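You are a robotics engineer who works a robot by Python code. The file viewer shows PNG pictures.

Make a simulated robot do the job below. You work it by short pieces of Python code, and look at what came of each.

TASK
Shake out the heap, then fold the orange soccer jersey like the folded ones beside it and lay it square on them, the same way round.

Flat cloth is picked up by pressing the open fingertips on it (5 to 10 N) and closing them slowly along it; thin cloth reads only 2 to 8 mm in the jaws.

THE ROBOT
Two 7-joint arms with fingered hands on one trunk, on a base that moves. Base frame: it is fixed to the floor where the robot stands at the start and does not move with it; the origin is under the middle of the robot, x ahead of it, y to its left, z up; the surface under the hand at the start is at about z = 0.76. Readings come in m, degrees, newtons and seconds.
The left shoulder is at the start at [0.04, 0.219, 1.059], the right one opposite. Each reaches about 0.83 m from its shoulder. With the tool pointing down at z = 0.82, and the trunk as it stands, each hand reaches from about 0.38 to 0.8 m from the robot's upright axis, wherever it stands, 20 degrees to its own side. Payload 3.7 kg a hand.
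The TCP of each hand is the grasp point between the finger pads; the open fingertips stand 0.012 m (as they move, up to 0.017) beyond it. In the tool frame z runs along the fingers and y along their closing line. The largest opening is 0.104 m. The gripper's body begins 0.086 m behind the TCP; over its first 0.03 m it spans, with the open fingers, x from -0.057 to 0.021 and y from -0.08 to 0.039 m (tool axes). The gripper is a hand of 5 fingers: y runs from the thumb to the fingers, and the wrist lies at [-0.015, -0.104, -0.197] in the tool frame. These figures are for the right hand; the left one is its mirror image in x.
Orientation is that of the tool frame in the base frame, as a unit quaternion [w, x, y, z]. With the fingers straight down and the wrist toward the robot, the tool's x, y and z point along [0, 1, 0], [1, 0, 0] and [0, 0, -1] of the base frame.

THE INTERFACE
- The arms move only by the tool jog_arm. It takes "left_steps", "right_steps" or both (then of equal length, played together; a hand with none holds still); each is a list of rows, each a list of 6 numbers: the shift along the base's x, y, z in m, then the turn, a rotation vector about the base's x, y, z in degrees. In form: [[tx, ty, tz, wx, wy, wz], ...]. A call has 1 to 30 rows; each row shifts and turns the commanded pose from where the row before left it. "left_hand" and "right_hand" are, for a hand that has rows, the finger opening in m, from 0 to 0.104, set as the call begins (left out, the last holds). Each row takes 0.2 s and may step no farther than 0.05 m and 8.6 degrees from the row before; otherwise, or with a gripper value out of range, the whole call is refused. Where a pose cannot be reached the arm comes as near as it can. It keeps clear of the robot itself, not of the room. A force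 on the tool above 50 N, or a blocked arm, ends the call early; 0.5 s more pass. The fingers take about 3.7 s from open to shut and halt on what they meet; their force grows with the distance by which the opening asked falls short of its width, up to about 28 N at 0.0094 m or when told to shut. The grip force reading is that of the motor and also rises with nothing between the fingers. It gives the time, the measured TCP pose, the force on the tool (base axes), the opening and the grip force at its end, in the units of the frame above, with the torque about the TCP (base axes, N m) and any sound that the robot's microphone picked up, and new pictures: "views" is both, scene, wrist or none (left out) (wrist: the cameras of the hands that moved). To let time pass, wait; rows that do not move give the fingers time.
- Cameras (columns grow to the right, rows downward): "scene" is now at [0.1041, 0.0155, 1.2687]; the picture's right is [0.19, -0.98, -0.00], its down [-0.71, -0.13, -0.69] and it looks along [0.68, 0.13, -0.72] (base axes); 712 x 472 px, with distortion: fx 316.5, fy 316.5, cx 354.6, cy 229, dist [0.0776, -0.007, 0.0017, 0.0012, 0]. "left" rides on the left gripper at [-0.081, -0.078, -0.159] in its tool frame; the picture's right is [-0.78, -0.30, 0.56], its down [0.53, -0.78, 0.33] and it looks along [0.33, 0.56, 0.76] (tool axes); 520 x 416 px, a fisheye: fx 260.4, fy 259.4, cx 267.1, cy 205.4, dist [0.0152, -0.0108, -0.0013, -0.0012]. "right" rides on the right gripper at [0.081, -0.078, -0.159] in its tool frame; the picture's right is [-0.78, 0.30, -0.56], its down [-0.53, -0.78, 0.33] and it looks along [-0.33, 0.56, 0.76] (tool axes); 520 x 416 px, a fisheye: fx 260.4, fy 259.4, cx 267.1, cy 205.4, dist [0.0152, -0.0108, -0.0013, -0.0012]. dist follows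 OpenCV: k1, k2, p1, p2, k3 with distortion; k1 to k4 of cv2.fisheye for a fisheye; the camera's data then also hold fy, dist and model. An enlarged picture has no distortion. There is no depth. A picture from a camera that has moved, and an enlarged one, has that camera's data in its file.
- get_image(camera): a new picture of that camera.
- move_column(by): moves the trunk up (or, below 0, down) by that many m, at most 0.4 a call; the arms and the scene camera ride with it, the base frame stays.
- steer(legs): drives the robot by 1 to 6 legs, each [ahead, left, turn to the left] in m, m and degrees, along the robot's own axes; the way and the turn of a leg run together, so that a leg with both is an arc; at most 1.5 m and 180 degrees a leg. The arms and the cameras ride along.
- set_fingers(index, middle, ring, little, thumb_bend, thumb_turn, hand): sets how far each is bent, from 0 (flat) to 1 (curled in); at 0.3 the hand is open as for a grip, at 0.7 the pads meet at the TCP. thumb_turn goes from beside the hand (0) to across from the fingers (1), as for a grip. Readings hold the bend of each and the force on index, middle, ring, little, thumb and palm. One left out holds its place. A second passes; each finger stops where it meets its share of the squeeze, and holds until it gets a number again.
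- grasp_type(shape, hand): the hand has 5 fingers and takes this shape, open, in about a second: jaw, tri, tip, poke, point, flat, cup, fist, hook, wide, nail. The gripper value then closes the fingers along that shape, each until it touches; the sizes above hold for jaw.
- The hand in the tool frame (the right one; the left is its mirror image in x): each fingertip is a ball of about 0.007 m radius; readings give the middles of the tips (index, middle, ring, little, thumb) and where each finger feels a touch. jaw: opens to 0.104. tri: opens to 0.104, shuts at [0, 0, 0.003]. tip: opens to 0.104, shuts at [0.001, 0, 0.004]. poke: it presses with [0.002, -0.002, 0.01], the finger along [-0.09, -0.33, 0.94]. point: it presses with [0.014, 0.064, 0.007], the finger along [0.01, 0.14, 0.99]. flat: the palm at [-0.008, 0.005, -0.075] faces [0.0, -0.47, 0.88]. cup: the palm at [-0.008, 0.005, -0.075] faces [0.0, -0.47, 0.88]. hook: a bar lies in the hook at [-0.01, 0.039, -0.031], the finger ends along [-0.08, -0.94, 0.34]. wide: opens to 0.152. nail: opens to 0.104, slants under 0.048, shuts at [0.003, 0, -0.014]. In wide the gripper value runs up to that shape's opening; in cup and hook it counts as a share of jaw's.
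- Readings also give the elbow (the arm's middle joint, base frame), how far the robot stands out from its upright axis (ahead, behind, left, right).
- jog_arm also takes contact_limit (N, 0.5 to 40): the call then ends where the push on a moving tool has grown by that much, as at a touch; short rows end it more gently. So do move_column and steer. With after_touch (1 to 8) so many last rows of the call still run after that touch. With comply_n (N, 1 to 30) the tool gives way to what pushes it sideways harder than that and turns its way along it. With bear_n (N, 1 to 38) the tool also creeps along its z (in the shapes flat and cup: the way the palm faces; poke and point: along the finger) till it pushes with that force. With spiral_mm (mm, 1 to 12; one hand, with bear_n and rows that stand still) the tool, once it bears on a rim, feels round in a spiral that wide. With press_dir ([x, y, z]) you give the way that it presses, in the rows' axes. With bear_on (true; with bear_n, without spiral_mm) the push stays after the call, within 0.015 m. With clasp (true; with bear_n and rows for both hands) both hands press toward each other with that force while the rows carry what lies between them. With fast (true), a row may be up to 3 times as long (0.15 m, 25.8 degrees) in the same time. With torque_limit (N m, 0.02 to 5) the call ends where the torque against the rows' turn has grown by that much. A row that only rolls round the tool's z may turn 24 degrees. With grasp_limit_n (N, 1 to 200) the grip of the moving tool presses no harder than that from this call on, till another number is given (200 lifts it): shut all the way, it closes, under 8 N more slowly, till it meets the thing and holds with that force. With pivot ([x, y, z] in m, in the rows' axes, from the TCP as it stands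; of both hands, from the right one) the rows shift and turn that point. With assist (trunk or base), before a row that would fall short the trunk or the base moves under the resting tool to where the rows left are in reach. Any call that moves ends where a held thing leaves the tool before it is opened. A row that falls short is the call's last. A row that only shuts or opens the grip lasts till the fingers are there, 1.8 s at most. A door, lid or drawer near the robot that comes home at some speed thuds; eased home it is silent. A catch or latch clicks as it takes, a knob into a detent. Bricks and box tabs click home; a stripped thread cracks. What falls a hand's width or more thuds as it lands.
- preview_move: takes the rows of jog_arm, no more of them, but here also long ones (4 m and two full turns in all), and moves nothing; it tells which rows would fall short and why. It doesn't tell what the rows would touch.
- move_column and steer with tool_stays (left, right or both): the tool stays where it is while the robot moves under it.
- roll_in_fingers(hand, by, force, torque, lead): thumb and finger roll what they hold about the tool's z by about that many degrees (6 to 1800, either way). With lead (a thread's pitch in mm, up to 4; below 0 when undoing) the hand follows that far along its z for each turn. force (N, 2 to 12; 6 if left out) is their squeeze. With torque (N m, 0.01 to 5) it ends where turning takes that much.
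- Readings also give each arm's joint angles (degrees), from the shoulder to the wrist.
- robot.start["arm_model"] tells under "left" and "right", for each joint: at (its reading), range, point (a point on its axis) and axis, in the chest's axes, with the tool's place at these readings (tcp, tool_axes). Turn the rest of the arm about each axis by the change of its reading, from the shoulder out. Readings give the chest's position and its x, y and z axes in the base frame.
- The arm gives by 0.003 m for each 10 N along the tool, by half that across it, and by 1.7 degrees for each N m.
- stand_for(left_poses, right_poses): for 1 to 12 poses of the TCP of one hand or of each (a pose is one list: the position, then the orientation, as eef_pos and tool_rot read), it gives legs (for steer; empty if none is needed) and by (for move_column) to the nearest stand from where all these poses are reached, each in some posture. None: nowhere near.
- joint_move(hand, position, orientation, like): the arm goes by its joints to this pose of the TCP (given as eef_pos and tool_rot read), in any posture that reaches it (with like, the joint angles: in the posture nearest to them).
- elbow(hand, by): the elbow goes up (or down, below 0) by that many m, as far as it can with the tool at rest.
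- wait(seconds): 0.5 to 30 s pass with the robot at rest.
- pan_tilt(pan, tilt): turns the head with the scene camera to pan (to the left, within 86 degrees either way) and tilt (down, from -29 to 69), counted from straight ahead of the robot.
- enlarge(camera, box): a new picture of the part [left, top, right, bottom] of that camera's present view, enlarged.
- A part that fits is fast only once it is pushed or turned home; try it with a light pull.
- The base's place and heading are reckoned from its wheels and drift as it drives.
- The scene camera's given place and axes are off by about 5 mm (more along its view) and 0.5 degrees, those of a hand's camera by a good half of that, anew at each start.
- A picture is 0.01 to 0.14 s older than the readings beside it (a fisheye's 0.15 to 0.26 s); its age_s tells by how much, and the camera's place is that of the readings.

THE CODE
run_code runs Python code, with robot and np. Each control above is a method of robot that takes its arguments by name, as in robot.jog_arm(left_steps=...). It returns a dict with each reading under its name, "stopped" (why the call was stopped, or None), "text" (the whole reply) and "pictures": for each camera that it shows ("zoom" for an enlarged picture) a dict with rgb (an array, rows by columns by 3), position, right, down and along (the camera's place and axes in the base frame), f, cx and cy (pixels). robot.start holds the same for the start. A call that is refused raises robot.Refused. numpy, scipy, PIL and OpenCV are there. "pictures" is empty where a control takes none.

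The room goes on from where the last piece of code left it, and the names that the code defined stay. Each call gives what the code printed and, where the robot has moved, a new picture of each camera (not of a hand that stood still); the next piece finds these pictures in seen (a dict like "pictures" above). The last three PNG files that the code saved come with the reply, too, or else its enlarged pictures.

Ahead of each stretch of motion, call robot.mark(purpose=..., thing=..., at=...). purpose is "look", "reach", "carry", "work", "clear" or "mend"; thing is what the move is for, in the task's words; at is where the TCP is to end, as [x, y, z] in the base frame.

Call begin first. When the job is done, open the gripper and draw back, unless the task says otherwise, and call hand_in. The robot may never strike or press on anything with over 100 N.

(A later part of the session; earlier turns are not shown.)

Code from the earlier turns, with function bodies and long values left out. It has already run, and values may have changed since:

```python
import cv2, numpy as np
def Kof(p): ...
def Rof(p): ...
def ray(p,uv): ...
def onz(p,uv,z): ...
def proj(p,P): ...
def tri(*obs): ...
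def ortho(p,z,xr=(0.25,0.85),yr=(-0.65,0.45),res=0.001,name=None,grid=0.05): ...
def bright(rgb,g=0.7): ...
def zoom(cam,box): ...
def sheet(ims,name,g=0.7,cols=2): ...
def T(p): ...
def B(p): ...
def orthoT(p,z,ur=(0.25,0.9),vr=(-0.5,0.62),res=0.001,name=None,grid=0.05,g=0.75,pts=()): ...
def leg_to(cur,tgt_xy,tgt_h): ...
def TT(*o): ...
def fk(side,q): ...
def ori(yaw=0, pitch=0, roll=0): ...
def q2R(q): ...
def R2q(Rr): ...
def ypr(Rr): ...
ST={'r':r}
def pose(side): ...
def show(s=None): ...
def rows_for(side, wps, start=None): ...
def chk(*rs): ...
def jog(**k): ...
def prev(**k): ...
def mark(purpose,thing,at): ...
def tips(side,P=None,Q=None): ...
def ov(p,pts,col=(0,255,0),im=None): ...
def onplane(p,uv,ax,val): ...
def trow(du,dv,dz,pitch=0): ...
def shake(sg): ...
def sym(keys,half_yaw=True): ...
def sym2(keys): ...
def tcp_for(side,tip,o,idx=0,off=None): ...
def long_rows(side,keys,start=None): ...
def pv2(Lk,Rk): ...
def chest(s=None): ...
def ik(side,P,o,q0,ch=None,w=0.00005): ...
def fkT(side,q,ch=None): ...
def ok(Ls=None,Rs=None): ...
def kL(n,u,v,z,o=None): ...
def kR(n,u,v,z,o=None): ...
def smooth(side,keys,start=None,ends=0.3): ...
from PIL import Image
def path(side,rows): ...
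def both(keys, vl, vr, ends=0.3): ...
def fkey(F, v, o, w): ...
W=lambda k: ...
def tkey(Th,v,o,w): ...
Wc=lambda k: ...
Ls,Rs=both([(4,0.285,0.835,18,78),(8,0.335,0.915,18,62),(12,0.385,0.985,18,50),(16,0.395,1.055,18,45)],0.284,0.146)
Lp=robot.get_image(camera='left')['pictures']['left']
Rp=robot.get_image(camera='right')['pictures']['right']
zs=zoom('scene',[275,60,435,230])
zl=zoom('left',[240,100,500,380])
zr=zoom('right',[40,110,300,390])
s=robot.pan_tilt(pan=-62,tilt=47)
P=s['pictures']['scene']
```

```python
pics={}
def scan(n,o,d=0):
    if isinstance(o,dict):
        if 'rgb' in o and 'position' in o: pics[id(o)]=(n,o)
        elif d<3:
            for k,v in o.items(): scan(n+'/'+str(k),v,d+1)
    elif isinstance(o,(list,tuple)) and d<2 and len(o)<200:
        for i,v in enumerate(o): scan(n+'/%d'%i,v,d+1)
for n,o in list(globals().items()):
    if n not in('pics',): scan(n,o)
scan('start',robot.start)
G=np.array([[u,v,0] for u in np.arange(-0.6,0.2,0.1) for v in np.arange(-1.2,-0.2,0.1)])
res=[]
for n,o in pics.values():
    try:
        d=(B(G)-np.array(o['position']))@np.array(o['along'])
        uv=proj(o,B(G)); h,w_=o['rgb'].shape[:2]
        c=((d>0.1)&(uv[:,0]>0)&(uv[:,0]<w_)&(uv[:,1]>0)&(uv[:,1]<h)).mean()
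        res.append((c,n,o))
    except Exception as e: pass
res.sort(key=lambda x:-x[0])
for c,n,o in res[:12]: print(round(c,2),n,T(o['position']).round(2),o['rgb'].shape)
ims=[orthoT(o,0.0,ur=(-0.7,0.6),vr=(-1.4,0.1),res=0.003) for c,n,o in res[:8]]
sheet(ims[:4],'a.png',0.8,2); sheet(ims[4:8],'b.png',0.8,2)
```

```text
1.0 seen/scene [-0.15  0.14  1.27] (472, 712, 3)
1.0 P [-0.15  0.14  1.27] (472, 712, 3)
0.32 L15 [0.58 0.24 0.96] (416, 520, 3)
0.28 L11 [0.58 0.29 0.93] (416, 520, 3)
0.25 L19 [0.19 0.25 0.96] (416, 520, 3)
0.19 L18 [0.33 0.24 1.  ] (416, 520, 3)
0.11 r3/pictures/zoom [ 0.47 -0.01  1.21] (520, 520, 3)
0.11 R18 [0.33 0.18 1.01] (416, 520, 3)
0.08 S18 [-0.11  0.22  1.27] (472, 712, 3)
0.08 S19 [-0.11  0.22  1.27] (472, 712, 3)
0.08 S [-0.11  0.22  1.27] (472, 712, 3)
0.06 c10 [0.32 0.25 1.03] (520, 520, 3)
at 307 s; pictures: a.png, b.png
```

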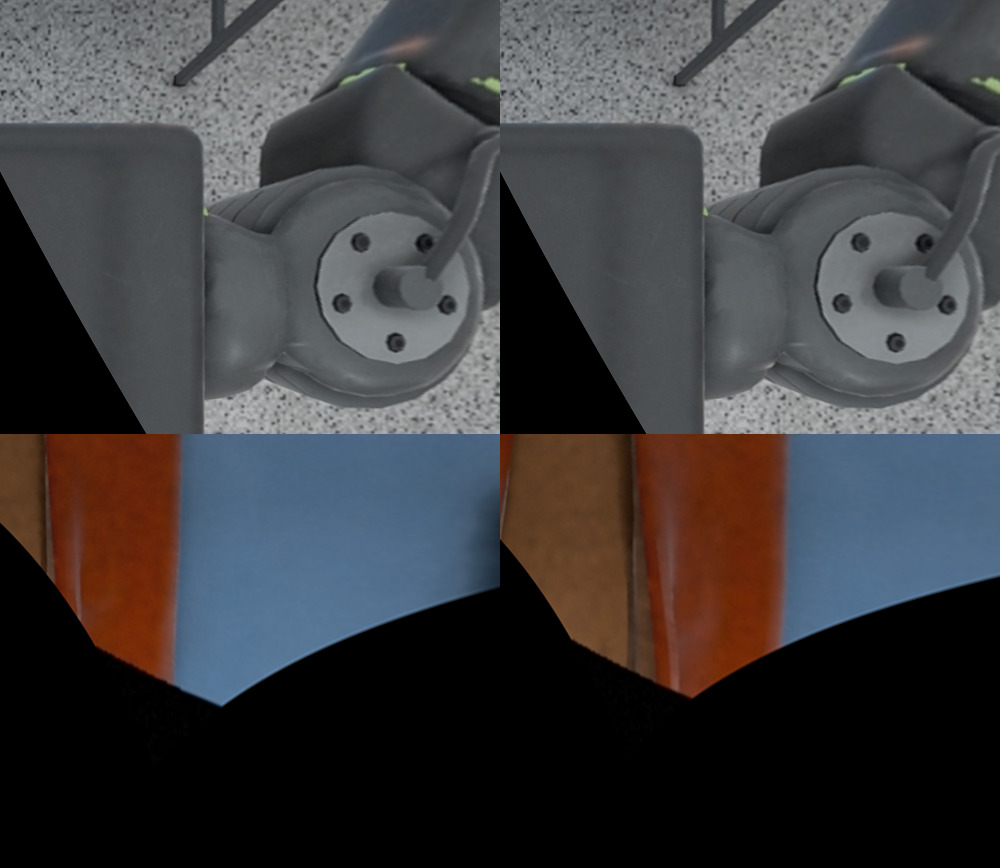

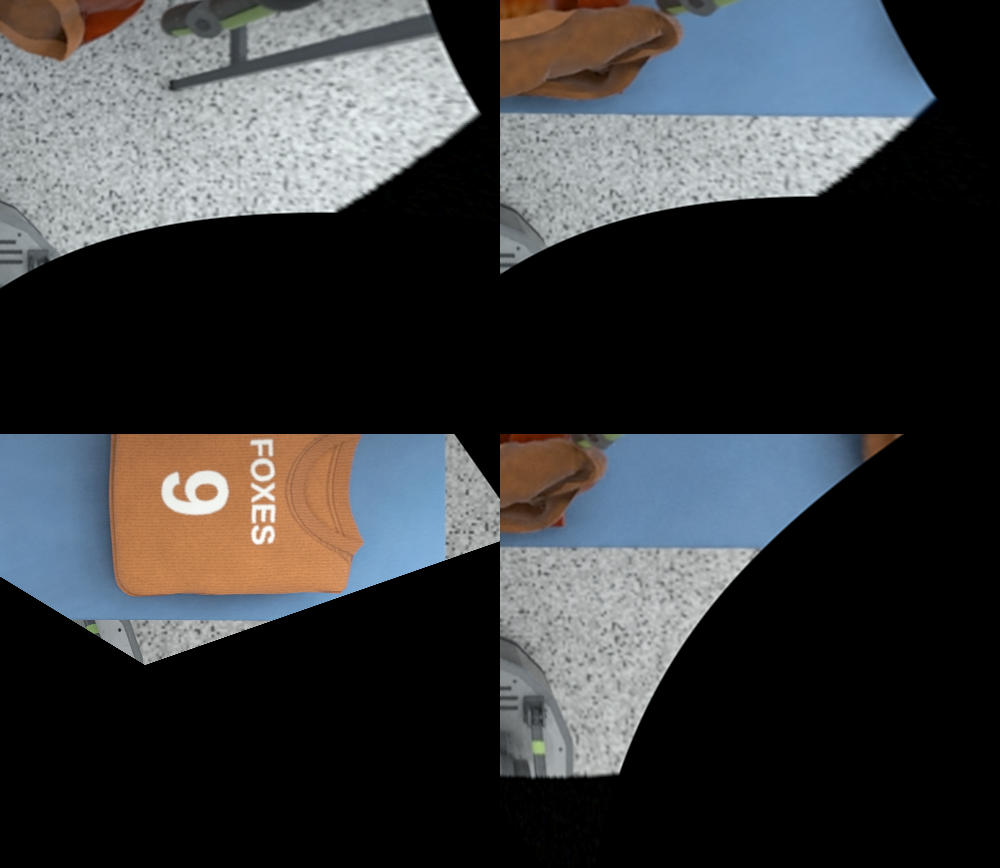

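```python
def chest_at(u,v,h,z=1.06):
    a=np.radians(h-19); A=np.array([[np.cos(a),np.sin(a),0],[-np.sin(a),np.cos(a),0],[0,0,1]])
    return B([u,v,z]),A
qL=np.array(ST['r']['left_joint angles']); qR=np.array(ST['r']['right_joint angles'])
UC=0.45
for (u,v,h) in [(0.06,-0.68,45),(0.12,-0.72,55),(0.18,-0.77,62),(0.24,-0.79,70),(0.29,-0.80,76)]:
    ch=chest_at(u,v,h); print((u,v,h),'corner dist',round(np.hypot(0.313-u,-0.468-v),3))
    a,b=qL.copy(),qR.copy()
    for (vv,z,pt) in [(-0.10,1.04,45),(-0.18,0.93,52),(-0.279,0.85,62),(-0.36,0.86,62)]:
        a,e1=ik('left',np.array([UC-0.07,vv,z]),(72,pt,0),a,ch); b,e2=ik('right',np.array([UC+0.07,vv,z]),(108,pt,0),b,ch)
        print('   ',vv,a.round(0),round(e1,3),'el',fkT('left',a,ch)[2][3].round(2),'|',b.round(0),round(e2,3),'el',fkT('right',b,ch)[2][3].round(2))
```

```text
(0.06, -0.68, 45) corner dist 0.33
    -0.1 [ 72.  25. -57. 101.  -8. -98.  64.] 0.0 el [ 0.05 -0.21  0.98] | [  95.   -6. -102.    9.    0.   47.  100.] 0.01 el [ 0.43 -0.55  1.08]
    -0.18 [  59.   22.  -72.  107.  -29. -105.   77.] 0.0 el [ 0.05 -0.24  0.91] | [ 79.  21. -87.  53.   2.  31.  79.] 0.0 el [ 0.52 -0.66  1.01]
    -0.279 [  50.   11.  -88.  100.  -50. -115.   85.] 0.0 el [ 0.07 -0.3   0.86] | [ 57.  34. -72.  68.   8.  37.  57.] 0.0 el [ 0.52 -0.76  0.92]
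    -0.36 [  39.    0.  -83.  100.  -66. -115.   72.] 0.0 el [ 0.09 -0.37  0.82] | [ 51.  49. -69.  85.  10.  36.  56.] 0.0 el [ 0.53 -0.84  0.93]
(0.12, -0.72, 55) corner dist 0.317
    -0.1 [ 72.  23. -57.  98.  -5. -88.  62.] 0.0 el [ 0.04 -0.27  0.98] | [ 101.   11. -110.   39.    8.   28.   99.] 0.0 el [ 0.53 -0.58  1.11]
    -0.18 [ 57.  22. -70. 108. -27. -94.  76.] 0.0 el [ 0.03 -0.29  0.9 ] | [ 77.  32. -84.  70.   4.  15.  75.] 0.0 el [ 0.6  -0.68  1.  ]
    -0.279 [  47.   15.  -87.  105.  -52. -104.   85.] 0.0 el [ 0.04 -0.34  0.85] | [ 45.  41. -60.  84.   8.  23.  51.] 0.0 el [ 0.59 -0.78  0.89]
    -0.36 [  45.    6.  -91.  108.  -59. -115.   77.] 0.0 el [ 0.08 -0.37  0.83] | [ 34.  54. -52.  99.  12.  22.  48.] 0.0 el [ 0.59 -0.86  0.9 ]
(0.18, -0.77, 62) corner dist 0.33
    -0.1 [ 71.  24. -55.  93.  -1. -76.  59.] 0.0 el [ 0.04 -0.33  0.98] | [ 78.   6. -37.  44.  82. -38. -38.] 0.0 el [ 0.56 -0.57  1.01]
    -0.18 [ 55.  25. -65. 107. -25. -81.  74.] 0.0 el [ 0.01 -0.36  0.9 ] | [ 51.  18. -34.  74.  82. -28. -39.] 0.0 el [ 0.59 -0.66  0.88]
    -0.279 [ 43.  22. -80. 109. -53. -91.  85.] 0.0 el [ 0.02 -0.4   0.84] | [ 22.  16. -14.  89. 101. -32. -73.] 0.0 el [ 0.53 -0.76  0.78]
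    -0.36 [  39.   15.  -85.  115.  -60. -101.   77.] 0.0 el [ 0.04 -0.43  0.82] | [  9.  24.  -9. 106. 101. -31. -66.] 0.0 el [ 0.53 -0.84  0.78]
(0.24, -0.79, 70) corner dist 0.33
    -0.1 [ 72.  22. -54.  90.   3. -68.  56.] 0.0 el [ 0.05 -0.37  0.98] | [ 107.   21. -116.   59.   27.    5.   86.] 0.0 el [ 0.65 -0.59  1.14]
    -0.18 [ 53.  26. -62. 106. -23. -71.  71.] 0.0 el [ 0.02 -0.41  0.89] | [ 109.   27. -140.   85.  122.   36.   -6.] 0.0 el [ 0.68 -0.61  1.14]
    -0.279 [ 39.  25. -76. 111. -54. -79.  85.] 0.0 el [ 0.   -0.46  0.83] | [  96.   36. -142.   99.  114.   61.  -18.] 0.0 el [ 0.72 -0.64  1.07]
    -0.36 [ 34.  20. -80. 120. -61. -89.  77.] 0.0 el [ 0.02 -0.49  0.81] | [  99.   47. -147.  116.  110.   65.  -26.] 0.0 el [ 0.75 -0.7   1.08]
(0.29, -0.8, 76) corner dist 0.333
    -0.1 [ 72.  22. -54.  88.   7. -62.  53.] 0.0 el [ 0.06 -0.4   0.98] | [ 103.   27. -106.   68.   42.   -8.   63.] 0.0 el [ 0.71 -0.57  1.12]
    -0.18 [ 51.  26. -59. 106. -20. -63.  69.] 0.0 el [ 0.02 -0.45  0.89] | [ 62.  39. -66.  93.   2. -17.  66.] 0.0 el [ 0.75 -0.64  0.95]
    -0.279 [ 35.  27. -71. 113. -55. -69.  85.] 0.0 el [ 0.01 -0.51  0.83] | [ 18.  34. -31. 105. -16.  -4.  54.] 0.0 el [ 0.7  -0.76  0.81]
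    -0.36 [ 29.  25. -75. 124. -61. -78.  77.] 0.0 el [ 0.01 -0.54  0.8 ] | [  2.  39. -23. 122. -17.  -7.  54.] 0.0 el [ 0.71 -0.84  0.81]
at 307 s; pictures: none, as the robot has not moved
```

```python
cur=ST['r']['robot x, y, heading']
leg=leg_to(cur,B([0.24,-0.795,0]),71-19); print(leg)
mark('carry','folded jersey',(0.44,-0.217,1.055))
s=robot.pan_tilt(pan=0,tilt=42); ST['r']=s
s=robot.steer(legs=[leg]); ST['r']=s; show(s); print(s['text'][:300])
S=s['pictures']['scene']; Image.fromarray(S['rgb']).resize((1424,944)).save('s.png')
```

```text
[-0.22937903153640452, -1.162309397391507, 71.2]
t 315.8 stopped None base [ 0.2607 -0.8013] 73.4 chest z 1.0603
  left [ 0.3723 -0.1953  1.0538] [55.2 44.9 -0.3] F [ 1.  -0.4 -1.9] w 0.0002 ff 27.9 [0.0, 0.0, 0.0, 0.1, 0.1, 0.0] q [68.9, 32.8, -51.0, 110.1, 21.3, -61.8, 48.6]
  right [ 0.5037 -0.2344  1.0551] [92.  45.  -0.4] F [ 0.6  1.  -1.1] w 0.0 ff 28.4 [0.0, 0.0, 0.1, 0.1, 0.0, 0.1] q [87.7, 40.7, -75.4, 110.4, 22.2, -55.3, 68.0]
t: 315.8
left_eef_pos: [0.2884, -0.3059, 1.0538]
left_tool_rot: [0.175, 0.419, 0.824, 0.339]
left_ft_force: [0.8, -0.7, -1.9]
left_wrist_torque: [0.21, -0.17, 0.11]
left_grip_width: 0.0002
left_finger_force: 27.9
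left_shape: jaw
left_bend: [0.71, 0.71, 0.72, 0.45, 0.62, 1.0]
left_finger forces: [0.0
at 316 s; pictures: scene, right, left, s.png
```

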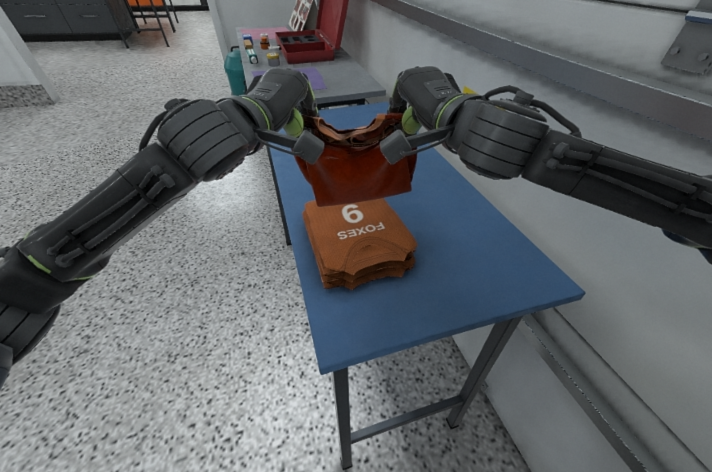

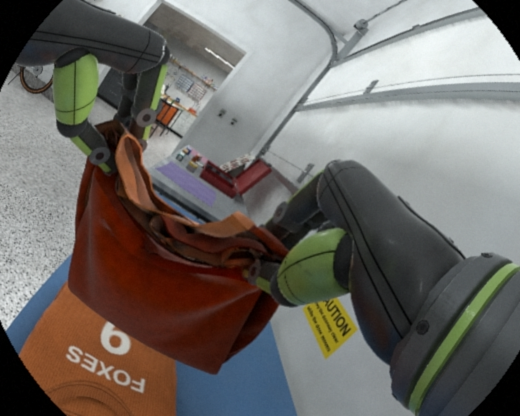

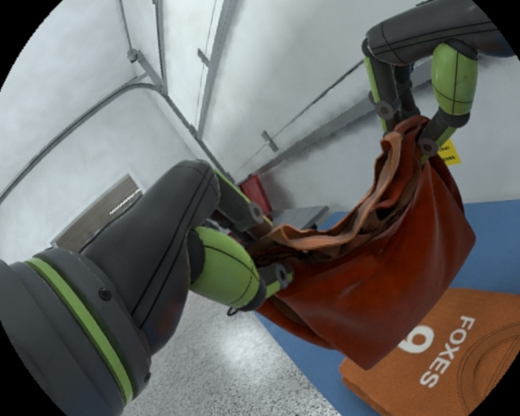

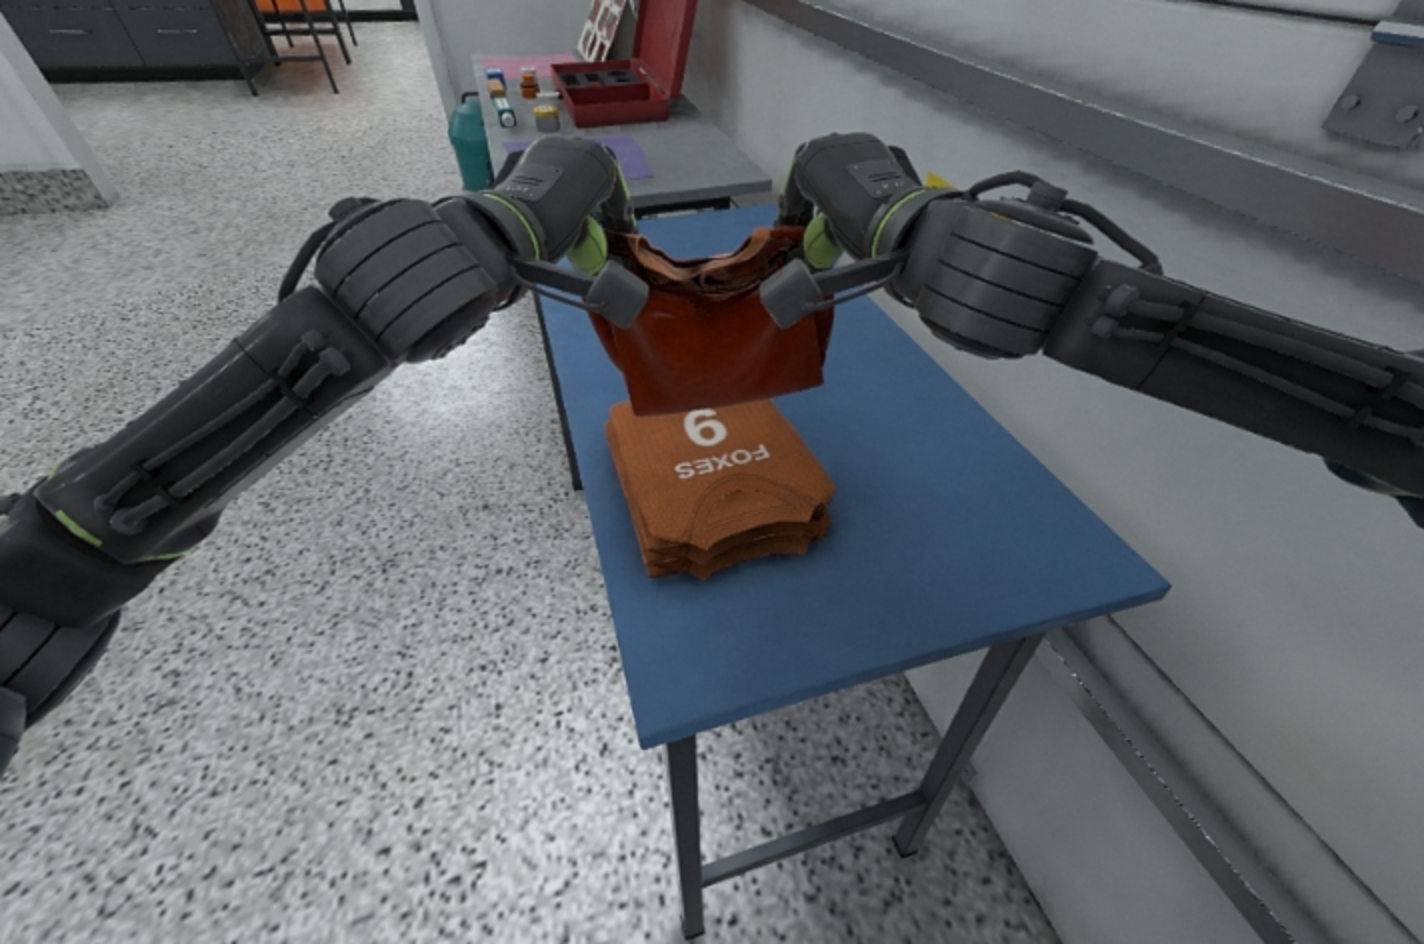

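```python
print('table corners',onplane(S,[(642/2,741/2),(1168/2,585/2),(560/2,400/2),(880/2,305/2)],2,0.76))
zs=zoom('scene',[285,165,435,300]); zl=zoom('left',[320,256,520,416]); zr=zoom('right',[0,256,200,416])
for n,z in (('zs',zs),('zl',zl),('zr',zr)): Image.fromarray(bright(z['rgb'],0.6)).save(n+'.png')
```

```text
table corners [[ 0.3076 -0.4573  0.76  ]
 [ 0.8283 -0.4461  0.76  ]
 [ 0.2955  0.0224  0.76  ]
 [ 0.8305  0.1344  0.76  ]]
at 320 s; pictures: zs.png, zl.png, zr.png
```

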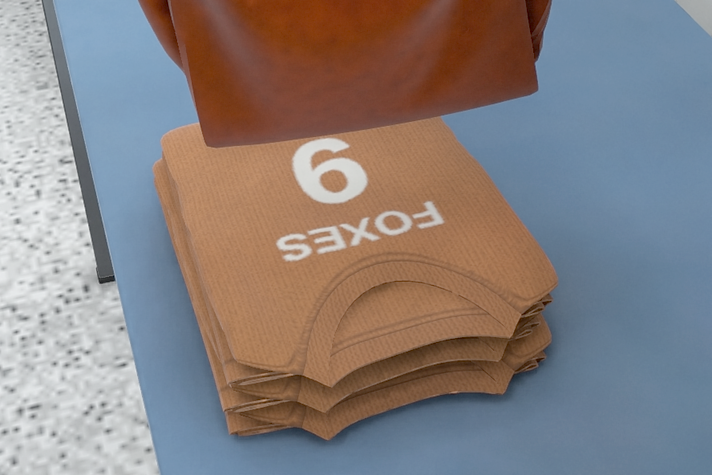

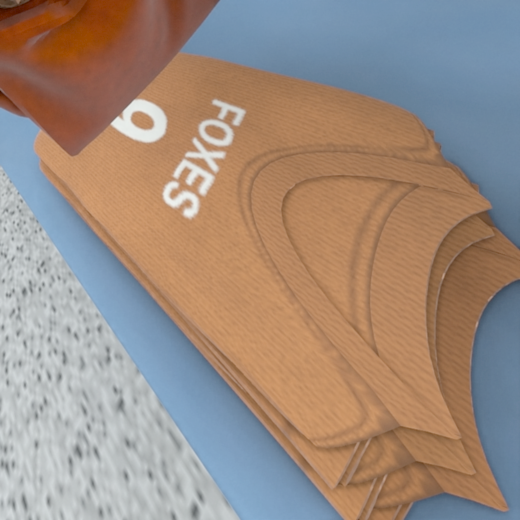

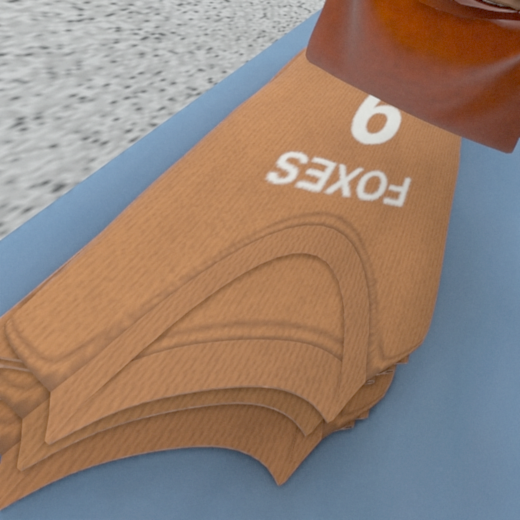

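```python
P_={'near tip':[(zs,(332,387)),(zl,(461,439)),(zr,(46,441))],
'far tip':[(zs,(512,338)),(zl,(492,207)),(zr,(332,421))],
'F':[(zs,(443,222)),(zl,(245,110)),(zr,(405,207))],
'far corner':[(zs,(558,283)),(zl,(420,122)),(zr,(424,338))],
'near corner':[(zs,(235,361)),(zl,(315,446))],
'fold near':[(zs,(162,139)),(zl,(35,145))],
'BL':[(zs,(205,146)),(zl,(73,156)),(zr,(307,58))],
'BR':[(zs,(538,92)),(zr,(510,153))]}
for k,o in P_.items():
    print(k,TT(*o), '| scene on z .822',onplane(zs,[o[0][1]],2,0.822), '| hands',TT(o[1],o[2])[0] if len(o)==3 else '')
a=orthoT(zs,0.822,ur=(0.3,0.6),vr=(-0.36,-0.02),res=0.0007,name='o1.png',grid=0.02)
a=orthoT(zl,0.822,ur=(0.3,0.6),vr=(-0.36,-0.02),res=0.0007,name='o2.png',grid=0.02)
a=orthoT(zr,0.822,ur=(0.3,0.6),vr=(-0.36,-0.02),res=0.0007,name='o3.png',grid=0.02)
```

```text
near tip (array([ 0.4024, -0.3273,  0.8127]), [0.0028, 0.0002, 0.0028]) | scene on z .822 [ 0.3979 -0.333   0.822 ] | hands [ 0.4042 -0.3261  0.8036]
far tip (array([ 0.5067, -0.3237,  0.8153]), [0.0023, 0.0014, 0.0036]) | scene on z .822 [ 0.5018 -0.3277  0.822 ] | hands [ 0.5151 -0.3202  0.7971]
F (array([ 0.5006, -0.235 ,  0.8259]), [0.0045, 0.0014, 0.0058]) | scene on z .822 [ 0.4989 -0.2279  0.822 ] | hands [ 0.5126 -0.2228  0.8008]
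far corner (array([ 0.5429, -0.2995,  0.8232]), [0.002, 0.0043, 0.004]) | scene on z .822 [ 0.5439 -0.2959  0.822 ] | hands [ 0.5568 -0.2923  0.7973]
near corner (array([ 0.3554, -0.3035,  0.8244]), [0.0025, 0.0025]) | scene on z .822 [ 0.3532 -0.3011  0.822 ] | hands 
fold near (array([ 0.3531, -0.0992,  0.822 ]), [0.0045, 0.0045]) | scene on z .822 [ 0.3488 -0.0976  0.822 ] | hands 
BL (array([ 0.3704, -0.1798,  0.8688]), [0.0062, 0.0021, 0.0042]) | scene on z .822 [ 0.3747 -0.1131  0.822 ] | hands [ 0.3726 -0.1781  0.8637]
BR (array([ 0.5411, -0.2475,  0.9237]), [0.0014, 0.0014]) | scene on z .822 [ 0.6104 -0.1187  0.822 ] | hands
at 320 s; pictures: o1.png, o2.png, o3.png
```

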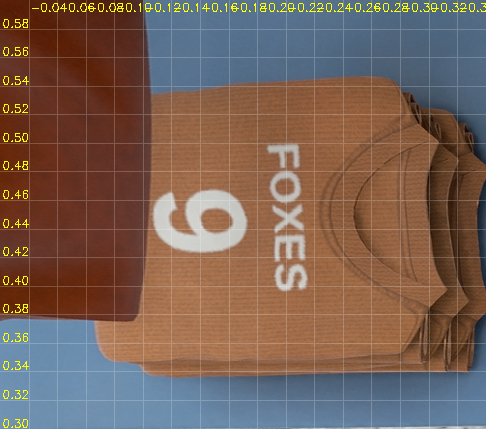

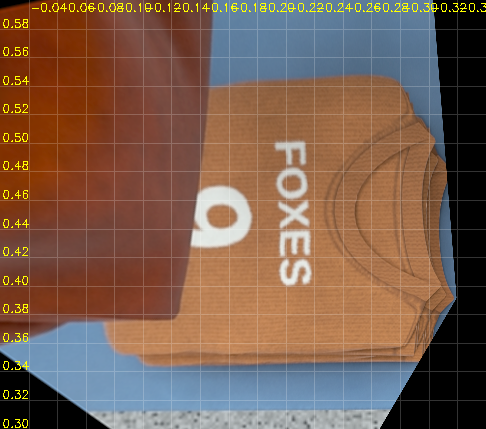

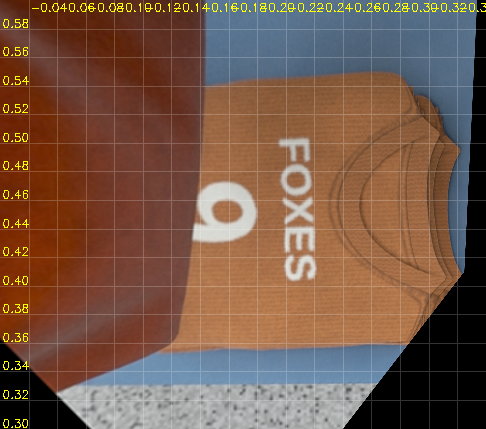

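```python
HA=91.7
def pair(keys,ends=0.3):
    # keys: row, centre u, centre v, zL, zR, half span, heading, inward yaw, pitch
    KL=[];KR=[]
    for k,u,v,zl_,zr_,hs,h,iy,pt in keys:
        l=np.array([-np.sin(np.radians(h)),np.cos(np.radians(h))])
        KL.append((k,(u+hs*l[0],v+hs*l[1],zl_),(h-iy,pt,0))); KR.append((k,(u-hs*l[0],v-hs*l[1],zr_),(h+iy,pt,0)))
    return smooth('left',KL,ends=ends),smooth('right',KR,ends=ends)
Ls,Rs=pair([(5,0.438,-0.135,1.050,1.045,0.070,85,18,45),(8,0.437,-0.098,1.035,1.025,0.071,90,17.5,45),(12,0.437,-0.090,0.992,0.977,0.072,HA,17,45)])
print(ok(Ls,Rs))
pv=robot.preview_move(left_steps=Ls,right_steps=Rs); print(pv['text'])
```

```text
rows 12 max step 0.015 2.7
rows 12 max step 0.0212 2.6
True
every row is in reach
left fingertips at the last pose, as now bent (base frame): [[0.321, -0.208, 0.991], [0.309, -0.199, 0.99], [0.292, -0.192, 0.992], [0.291, -0.166, 1.03], [0.309, -0.215, 0.979]]
right fingertips at the last pose, as now bent (base frame): [[0.447, -0.244, 0.976], [0.464, -0.246, 0.976], [0.481, -0.249, 0.976], [0.496, -0.229, 1.015], [0.451, -0.255, 0.967]]
at 324 s; pictures: scene
```

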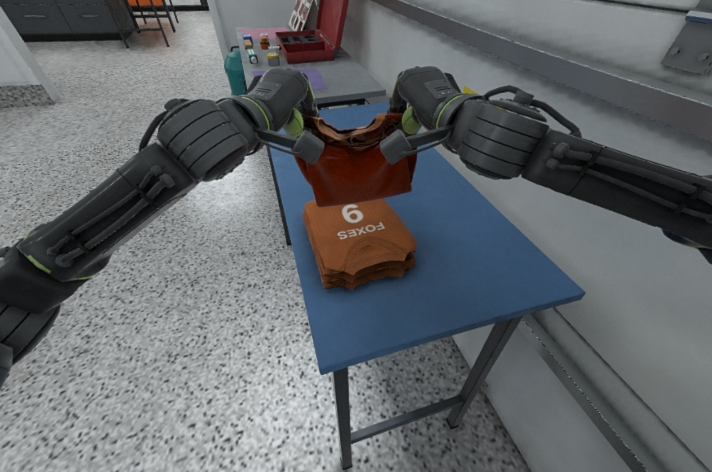

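```python
Ls,Rs=pair([(5,0.438,-0.130,1.050,1.045,0.070,85,18,45),(8,0.437,-0.090,1.035,1.025,0.071,90,17.5,45),(12,0.437,-0.082,0.992,0.977,0.072,HA,17,45)])
if ok(Ls,Rs):
    mark('carry','folded jersey',(0.437,-0.082,0.985))
    s=jog(left_steps=Ls,right_steps=Rs,views='both')
    print('elbows',T(s['left_elbow']),T(s['right_elbow']))
    zs=zoom('scene',[265,120,425,290]); zl=zoom('left',[250,130,520,410]); zr=zoom('right',[0,130,280,410])
    sheet([zl['rgb'],zr['rgb'],zs['rgb']],'a.png',0.55,2)
```

```text
rows 12 max step 0.0161 2.7
rows 12 max step 0.0223 2.6
t 329.4 stopped None base [ 0.2606 -0.8012] 73.4 chest z 1.0605
  left [ 0.3652 -0.0839  0.9936] [74.9 45.  -0.1] F [ 1.3 -0.1 -2.2] w 0.0002 ff 27.7 [0.0, 0.1, 0.1, 0.1, 0.1, 0.1] q [66.7, 21.8, -54.2, 86.9, -1.3, -61.5, 58.1]
  right [ 0.5096 -0.0794  0.977 ] [108.8  44.9  -0. ] F [ 0.3  0.5 -0.5] w 0.0 ff 28.4 [0.0, 0.0, 0.0, 0.0, 0.1, 0.0] q [96.7, 20.6, -108.3, 56.9, 69.2, 2.2, 34.6]
elbows [ 0.0451 -0.4015  0.953 ] [ 0.6609 -0.5613  1.0899]
at 330 s; pictures: scene, right, left, a.png
```

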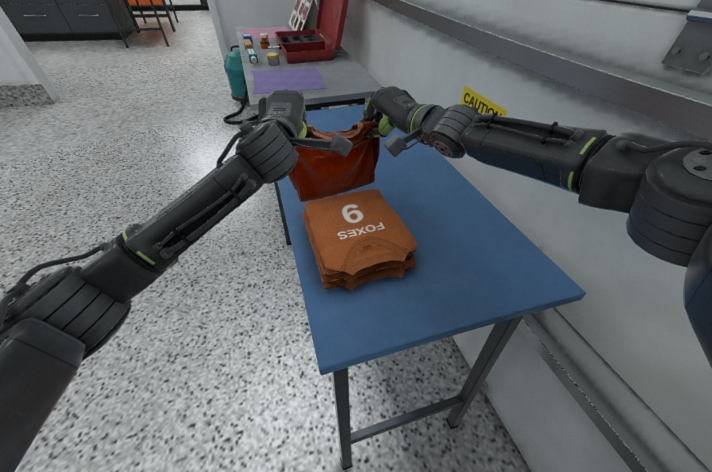

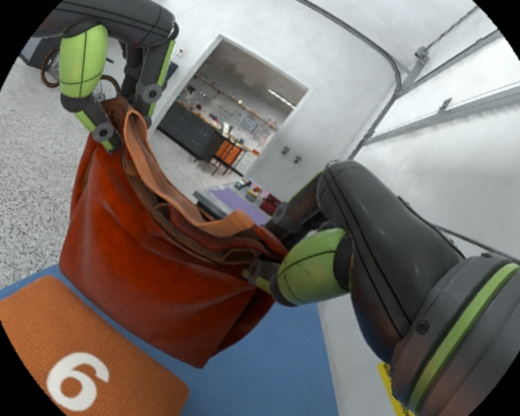

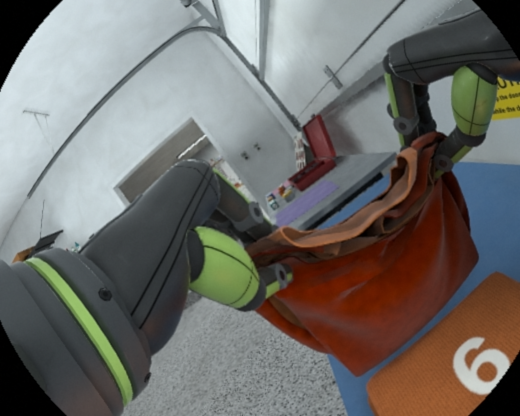

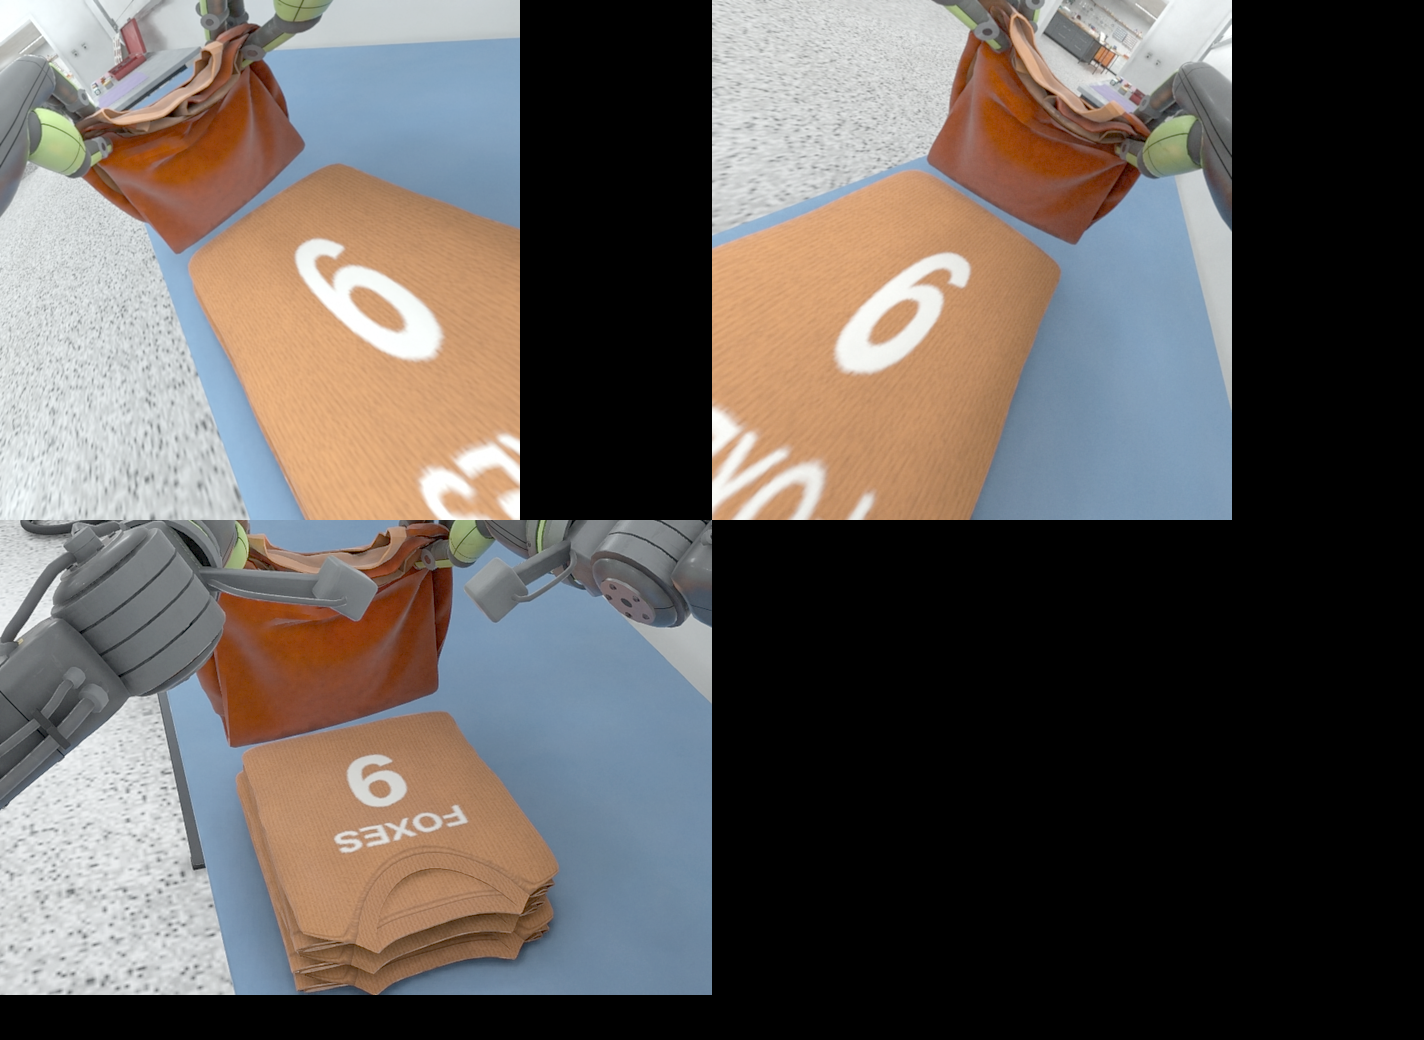

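```python
for k,o in {'BL':[(zs,(231,227)),(zl,(178,253)),(zr,(216,160))],'BR':[(zs,(438,172)),(zl,(305,149)),(zr,(365,244))],
 'stack near':[(zs,(243,233)),(zl,(189,264)),(zr,(203,169))],'stack far':[(zs,(449,192)),(zl,(340,163)),(zr,(349,270))]}.items():
    print(k,TT(*o),'hands',TT(o[1],o[2])[0],'sl',TT(o[0],o[1])[0],'sr',TT(o[0],o[2])[0])
print(onplane(zs,[(243,233),(280,219),(350,203),(420,191),(449,192)],2,0.818))
print(onplane(zl,[(189,264),(260,212),(340,163)],2,0.818),onplane(zr,[(203,169),(280,212),(349,270)],2,0.818))
print(T(zl['position']),T(zr['position']))
```

```text
BL (array([ 0.3457, -0.0656,  0.804 ]), [0.0048, 0.0027, 0.003]) hands [ 0.3492 -0.0708  0.8073] sl [ 0.3453 -0.0636  0.804 ] sr [ 0.3441 -0.0647  0.8036]
BR (array([ 0.5394, -0.0548,  0.8184]), [0.0045, 0.0023, 0.0044]) hands [ 0.5475 -0.0419  0.8023] sl [ 0.5291 -0.0705  0.833 ] sr [ 0.5407 -0.0517  0.8172]
stack near (array([ 0.3534, -0.0865,  0.8108]), [0.0051, 0.0022, 0.0033]) hands [ 0.3557 -0.0891  0.8109] sl [ 0.3529 -0.0866  0.8131] sr [ 0.3521 -0.0854  0.8103]
stack far (array([ 0.5345, -0.0942,  0.8251]), [0.0029, 0.0004, 0.0032]) hands [ 0.5395 -0.0876  0.8154] sl [ 0.53  -0.099  0.831] sr [ 0.5343 -0.0953  0.8263]
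[[ 0.3498 -0.0895  0.818 ]
 [ 0.3836 -0.079   0.818 ]
 [ 0.4473 -0.0733  0.818 ]
 [ 0.512  -0.0733  0.818 ]
 [ 0.5363 -0.0821  0.818 ]]
[[ 0.3569 -0.093   0.818 ]
 [ 0.448  -0.0874  0.818 ]
 [ 0.5383 -0.0889  0.818 ]] [[ 0.3601 -0.096   0.818 ]
 [ 0.4446 -0.085   0.818 ]
 [ 0.5388 -0.0905  0.818 ]]
[ 0.3997 -0.2665  1.0509] [ 0.4873 -0.2643  1.0344]
at 330 s; pictures: none, as the robot has not moved
```

```python
Ls,Rs=pair([(3,0.441,-0.125,0.985,0.970,0.072,HA,17,46),(7,0.446,-0.178,0.958,0.946,0.072,HA,17,50)])
if ok(Ls,Rs):
    mark('carry','folded jersey',(0.446,-0.178,0.952))
    s=jog(left_steps=Ls,right_steps=Rs,views='both')
    print('elbows',T(s['left_elbow']),T(s['right_elbow']))
    zs=zoom('scene',[275,130,435,300]); zl=zoom('left',[250,130,520,410]); zr=zoom('right',[0,130,280,410])
    sheet([zl['rgb'],zr['rgb'],zs['rgb']],'a.png',0.55,2)
```

```text
rows 7 max step 0.0168 1.2
rows 7 max step 0.0165 1.2
t 336.4 stopped None base [ 0.2606 -0.8012] 73.4 chest z 1.0599
  left [ 0.3746 -0.1804  0.9578] [74.5 50.2  0.1] F [ 1.  -0.2 -1.7] w 0.0002 ff 28.3 [0.1, 0.0, 0.0, 0.1, 0.1, 0.1] q [55.8, 23.6, -58.4, 107.2, -16.7, -73.1, 65.4]
  right [ 0.5168 -0.1768  0.9463] [108.4  50.2   0.3] F [ 0.5  0.8 -0.9] w 0.0 ff 28.6 [0.1, 0.0, 0.0, 0.1, 0.1, 0.1] q [62.7, 36.7, -61.1, 89.2, 31.0, -16.5, 36.2]
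elbows [ 0.0294 -0.4268  0.9019] [ 0.721  -0.6444  0.9479]
at 337 s; pictures: scene, right, left, a.png
```

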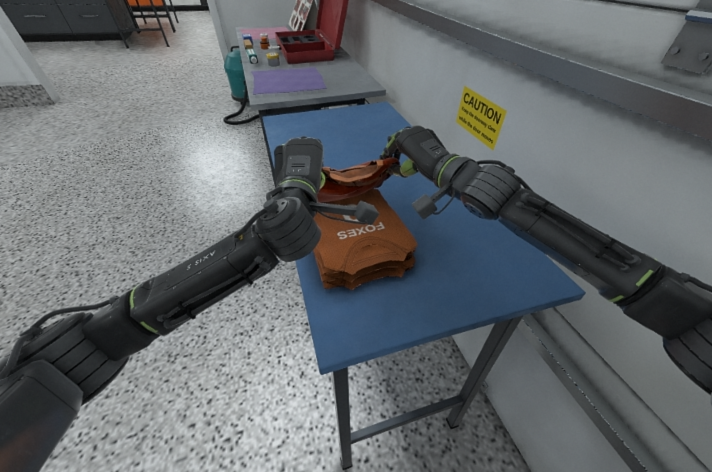

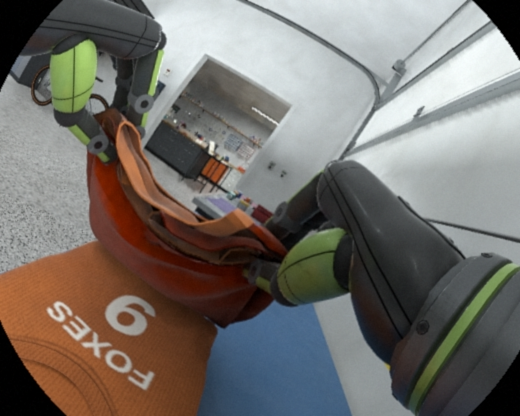

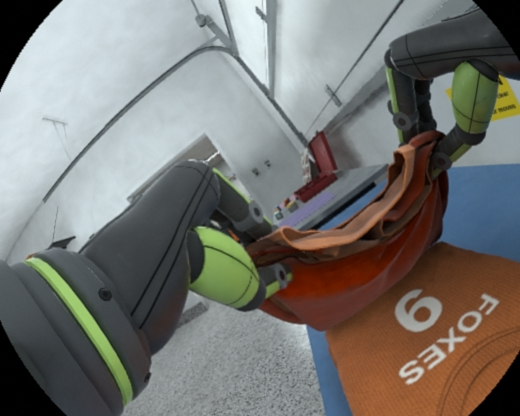

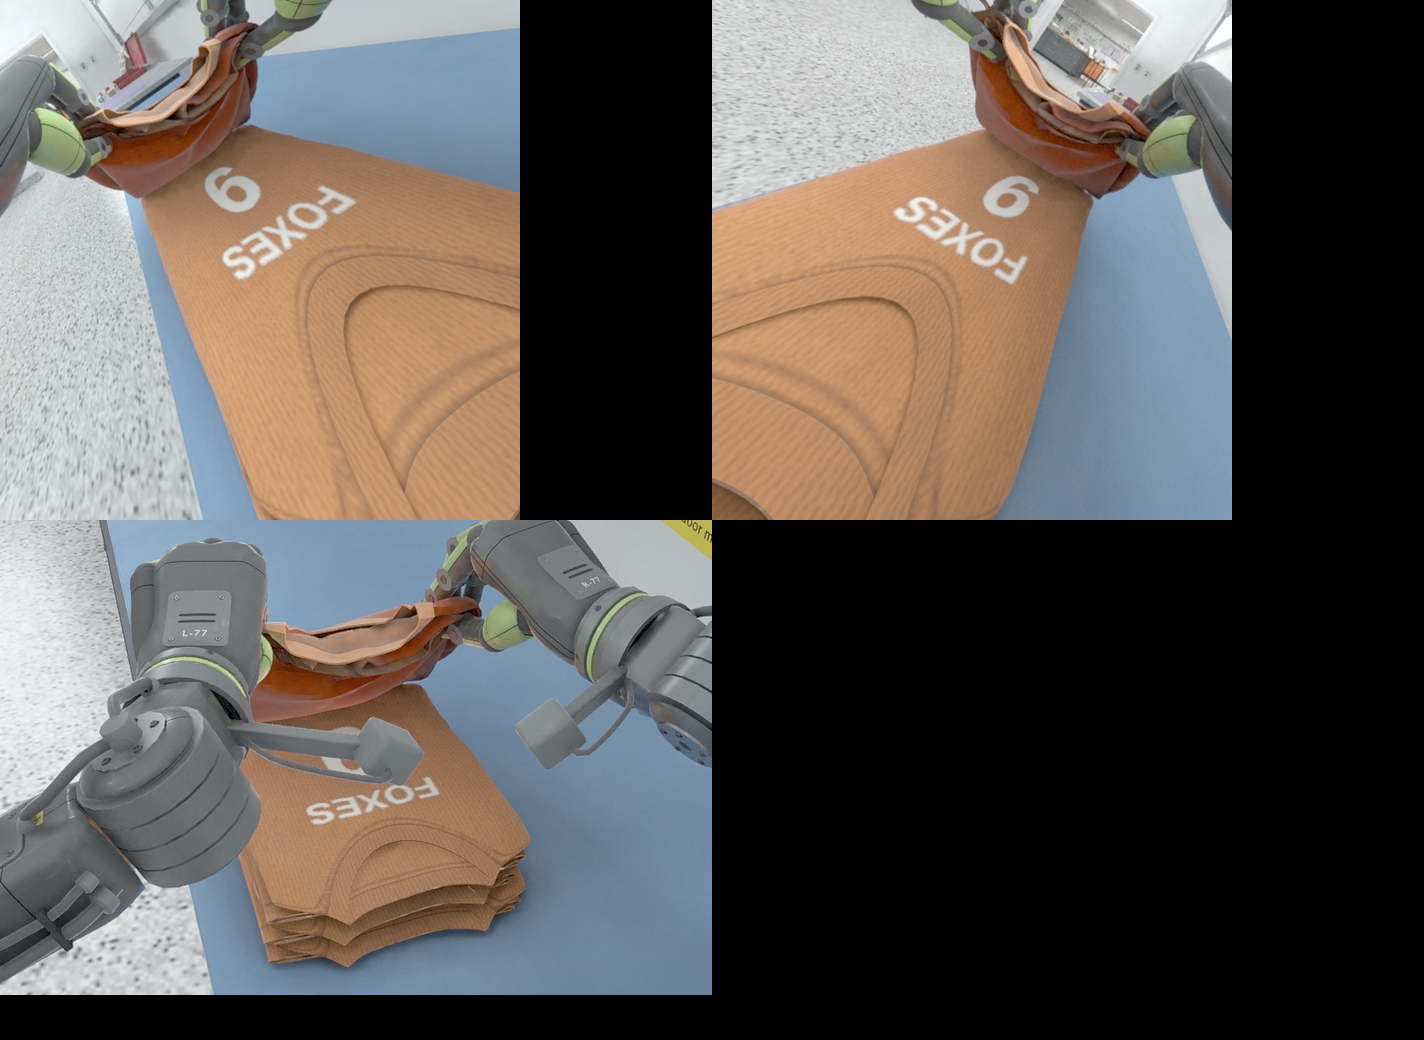

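```python
z1=zoom('left',[295,290,375,360]); z2=zoom('right',[180,290,260,350]); z3=zoom('left',[410,200,480,270]); z4=zoom('right',[65,200,135,270])
sheet([z1['rgb'],z2['rgb'],z3['rgb'],z4['rgb']],'a.png',0.5,2)
for z in (0.815,0.825,0.835): print(z,'BL',onplane(zl,[(139,199)],2,z),'BR',onplane(zr,[(388,198)],2,z))
print('tips',onplane(zs,[(346,405),(497,368)],2,0.822))
```

```text
0.815 BL [ 0.3513 -0.0908  0.815 ] BR [ 0.5467 -0.0776  0.815 ]
0.825 BL [ 0.3543 -0.1057  0.825 ] BR [ 0.5438 -0.0942  0.825 ]
0.835 BL [ 0.3573 -0.1207  0.835 ] BR [ 0.5408 -0.1109  0.835 ]
tips [[ 0.395  -0.3325  0.822 ]
 [ 0.5031 -0.3304  0.822 ]]
at 337 s; pictures: a.png
```

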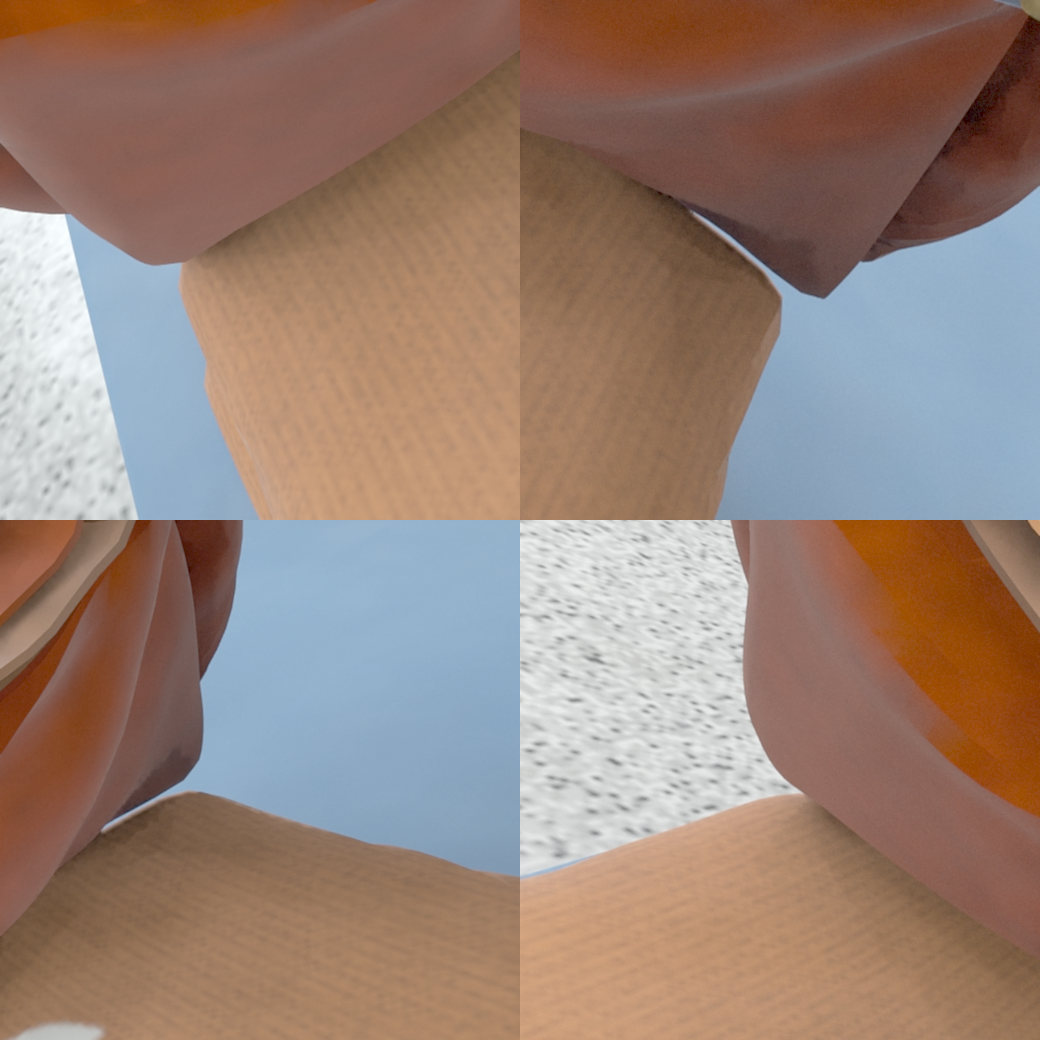

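```python
print('BR',TT((z2,(305,298)),(z3,(190,258))))
Ls,Rs=pair([(4,0.449,-0.232,0.932,0.926,0.072,HA,17,55),(8,0.451,-0.262,0.880,0.878,0.072,HA,17,60)])
if ok(Ls,Rs):
    mark('carry','folded jersey',(0.451,-0.262,0.879))
    s=jog(left_steps=Ls,right_steps=Rs,views='both')
    print('elbows',T(s['left_elbow']),T(s['right_elbow']))
    zs=zoom('scene',[280,150,440,305]); zl=zoom('left',[250,130,520,410]); zr=zoom('right',[0,130,280,410])
    sheet([zl['rgb'],zr['rgb'],zs['rgb']],'a.png',0.55,2)
```

```text
BR (array([ 0.5488, -0.0701,  0.8084]), [0.0002, 0.0002])
rows 8 max step 0.0171 1.4
rows 8 max step 0.0162 1.4
t 338.7 stopped None base [ 0.2606 -0.8012] 73.4 chest z 1.0605
  left [ 0.379  -0.2647  0.8792] [74.2 59.8  0.6] F [ 1.5 -0.4 -2.1] w 0.0 ff 27.9 [0.0, 0.0, 0.0, 0.0, 0.0, 0.0] q [41.1, 23.7, -70.4, 113.1, -46.7, -76.8, 78.7]
  right [ 0.5237 -0.2598  0.8781] [109.   59.8  -0.3] F [ 0.4  0.8 -0.7] w 0.0 ff 27.5 [0.0, 0.0, 0.0, 0.0, 0.0, 0.0] q [29.7, 38.0, -38.7, 102.0, 11.2, -5.3, 35.9]
elbows [ 0.0159 -0.4756  0.8408] [ 0.7027 -0.7416  0.8449]
at 340 s; pictures: scene, right, left, a.png
```

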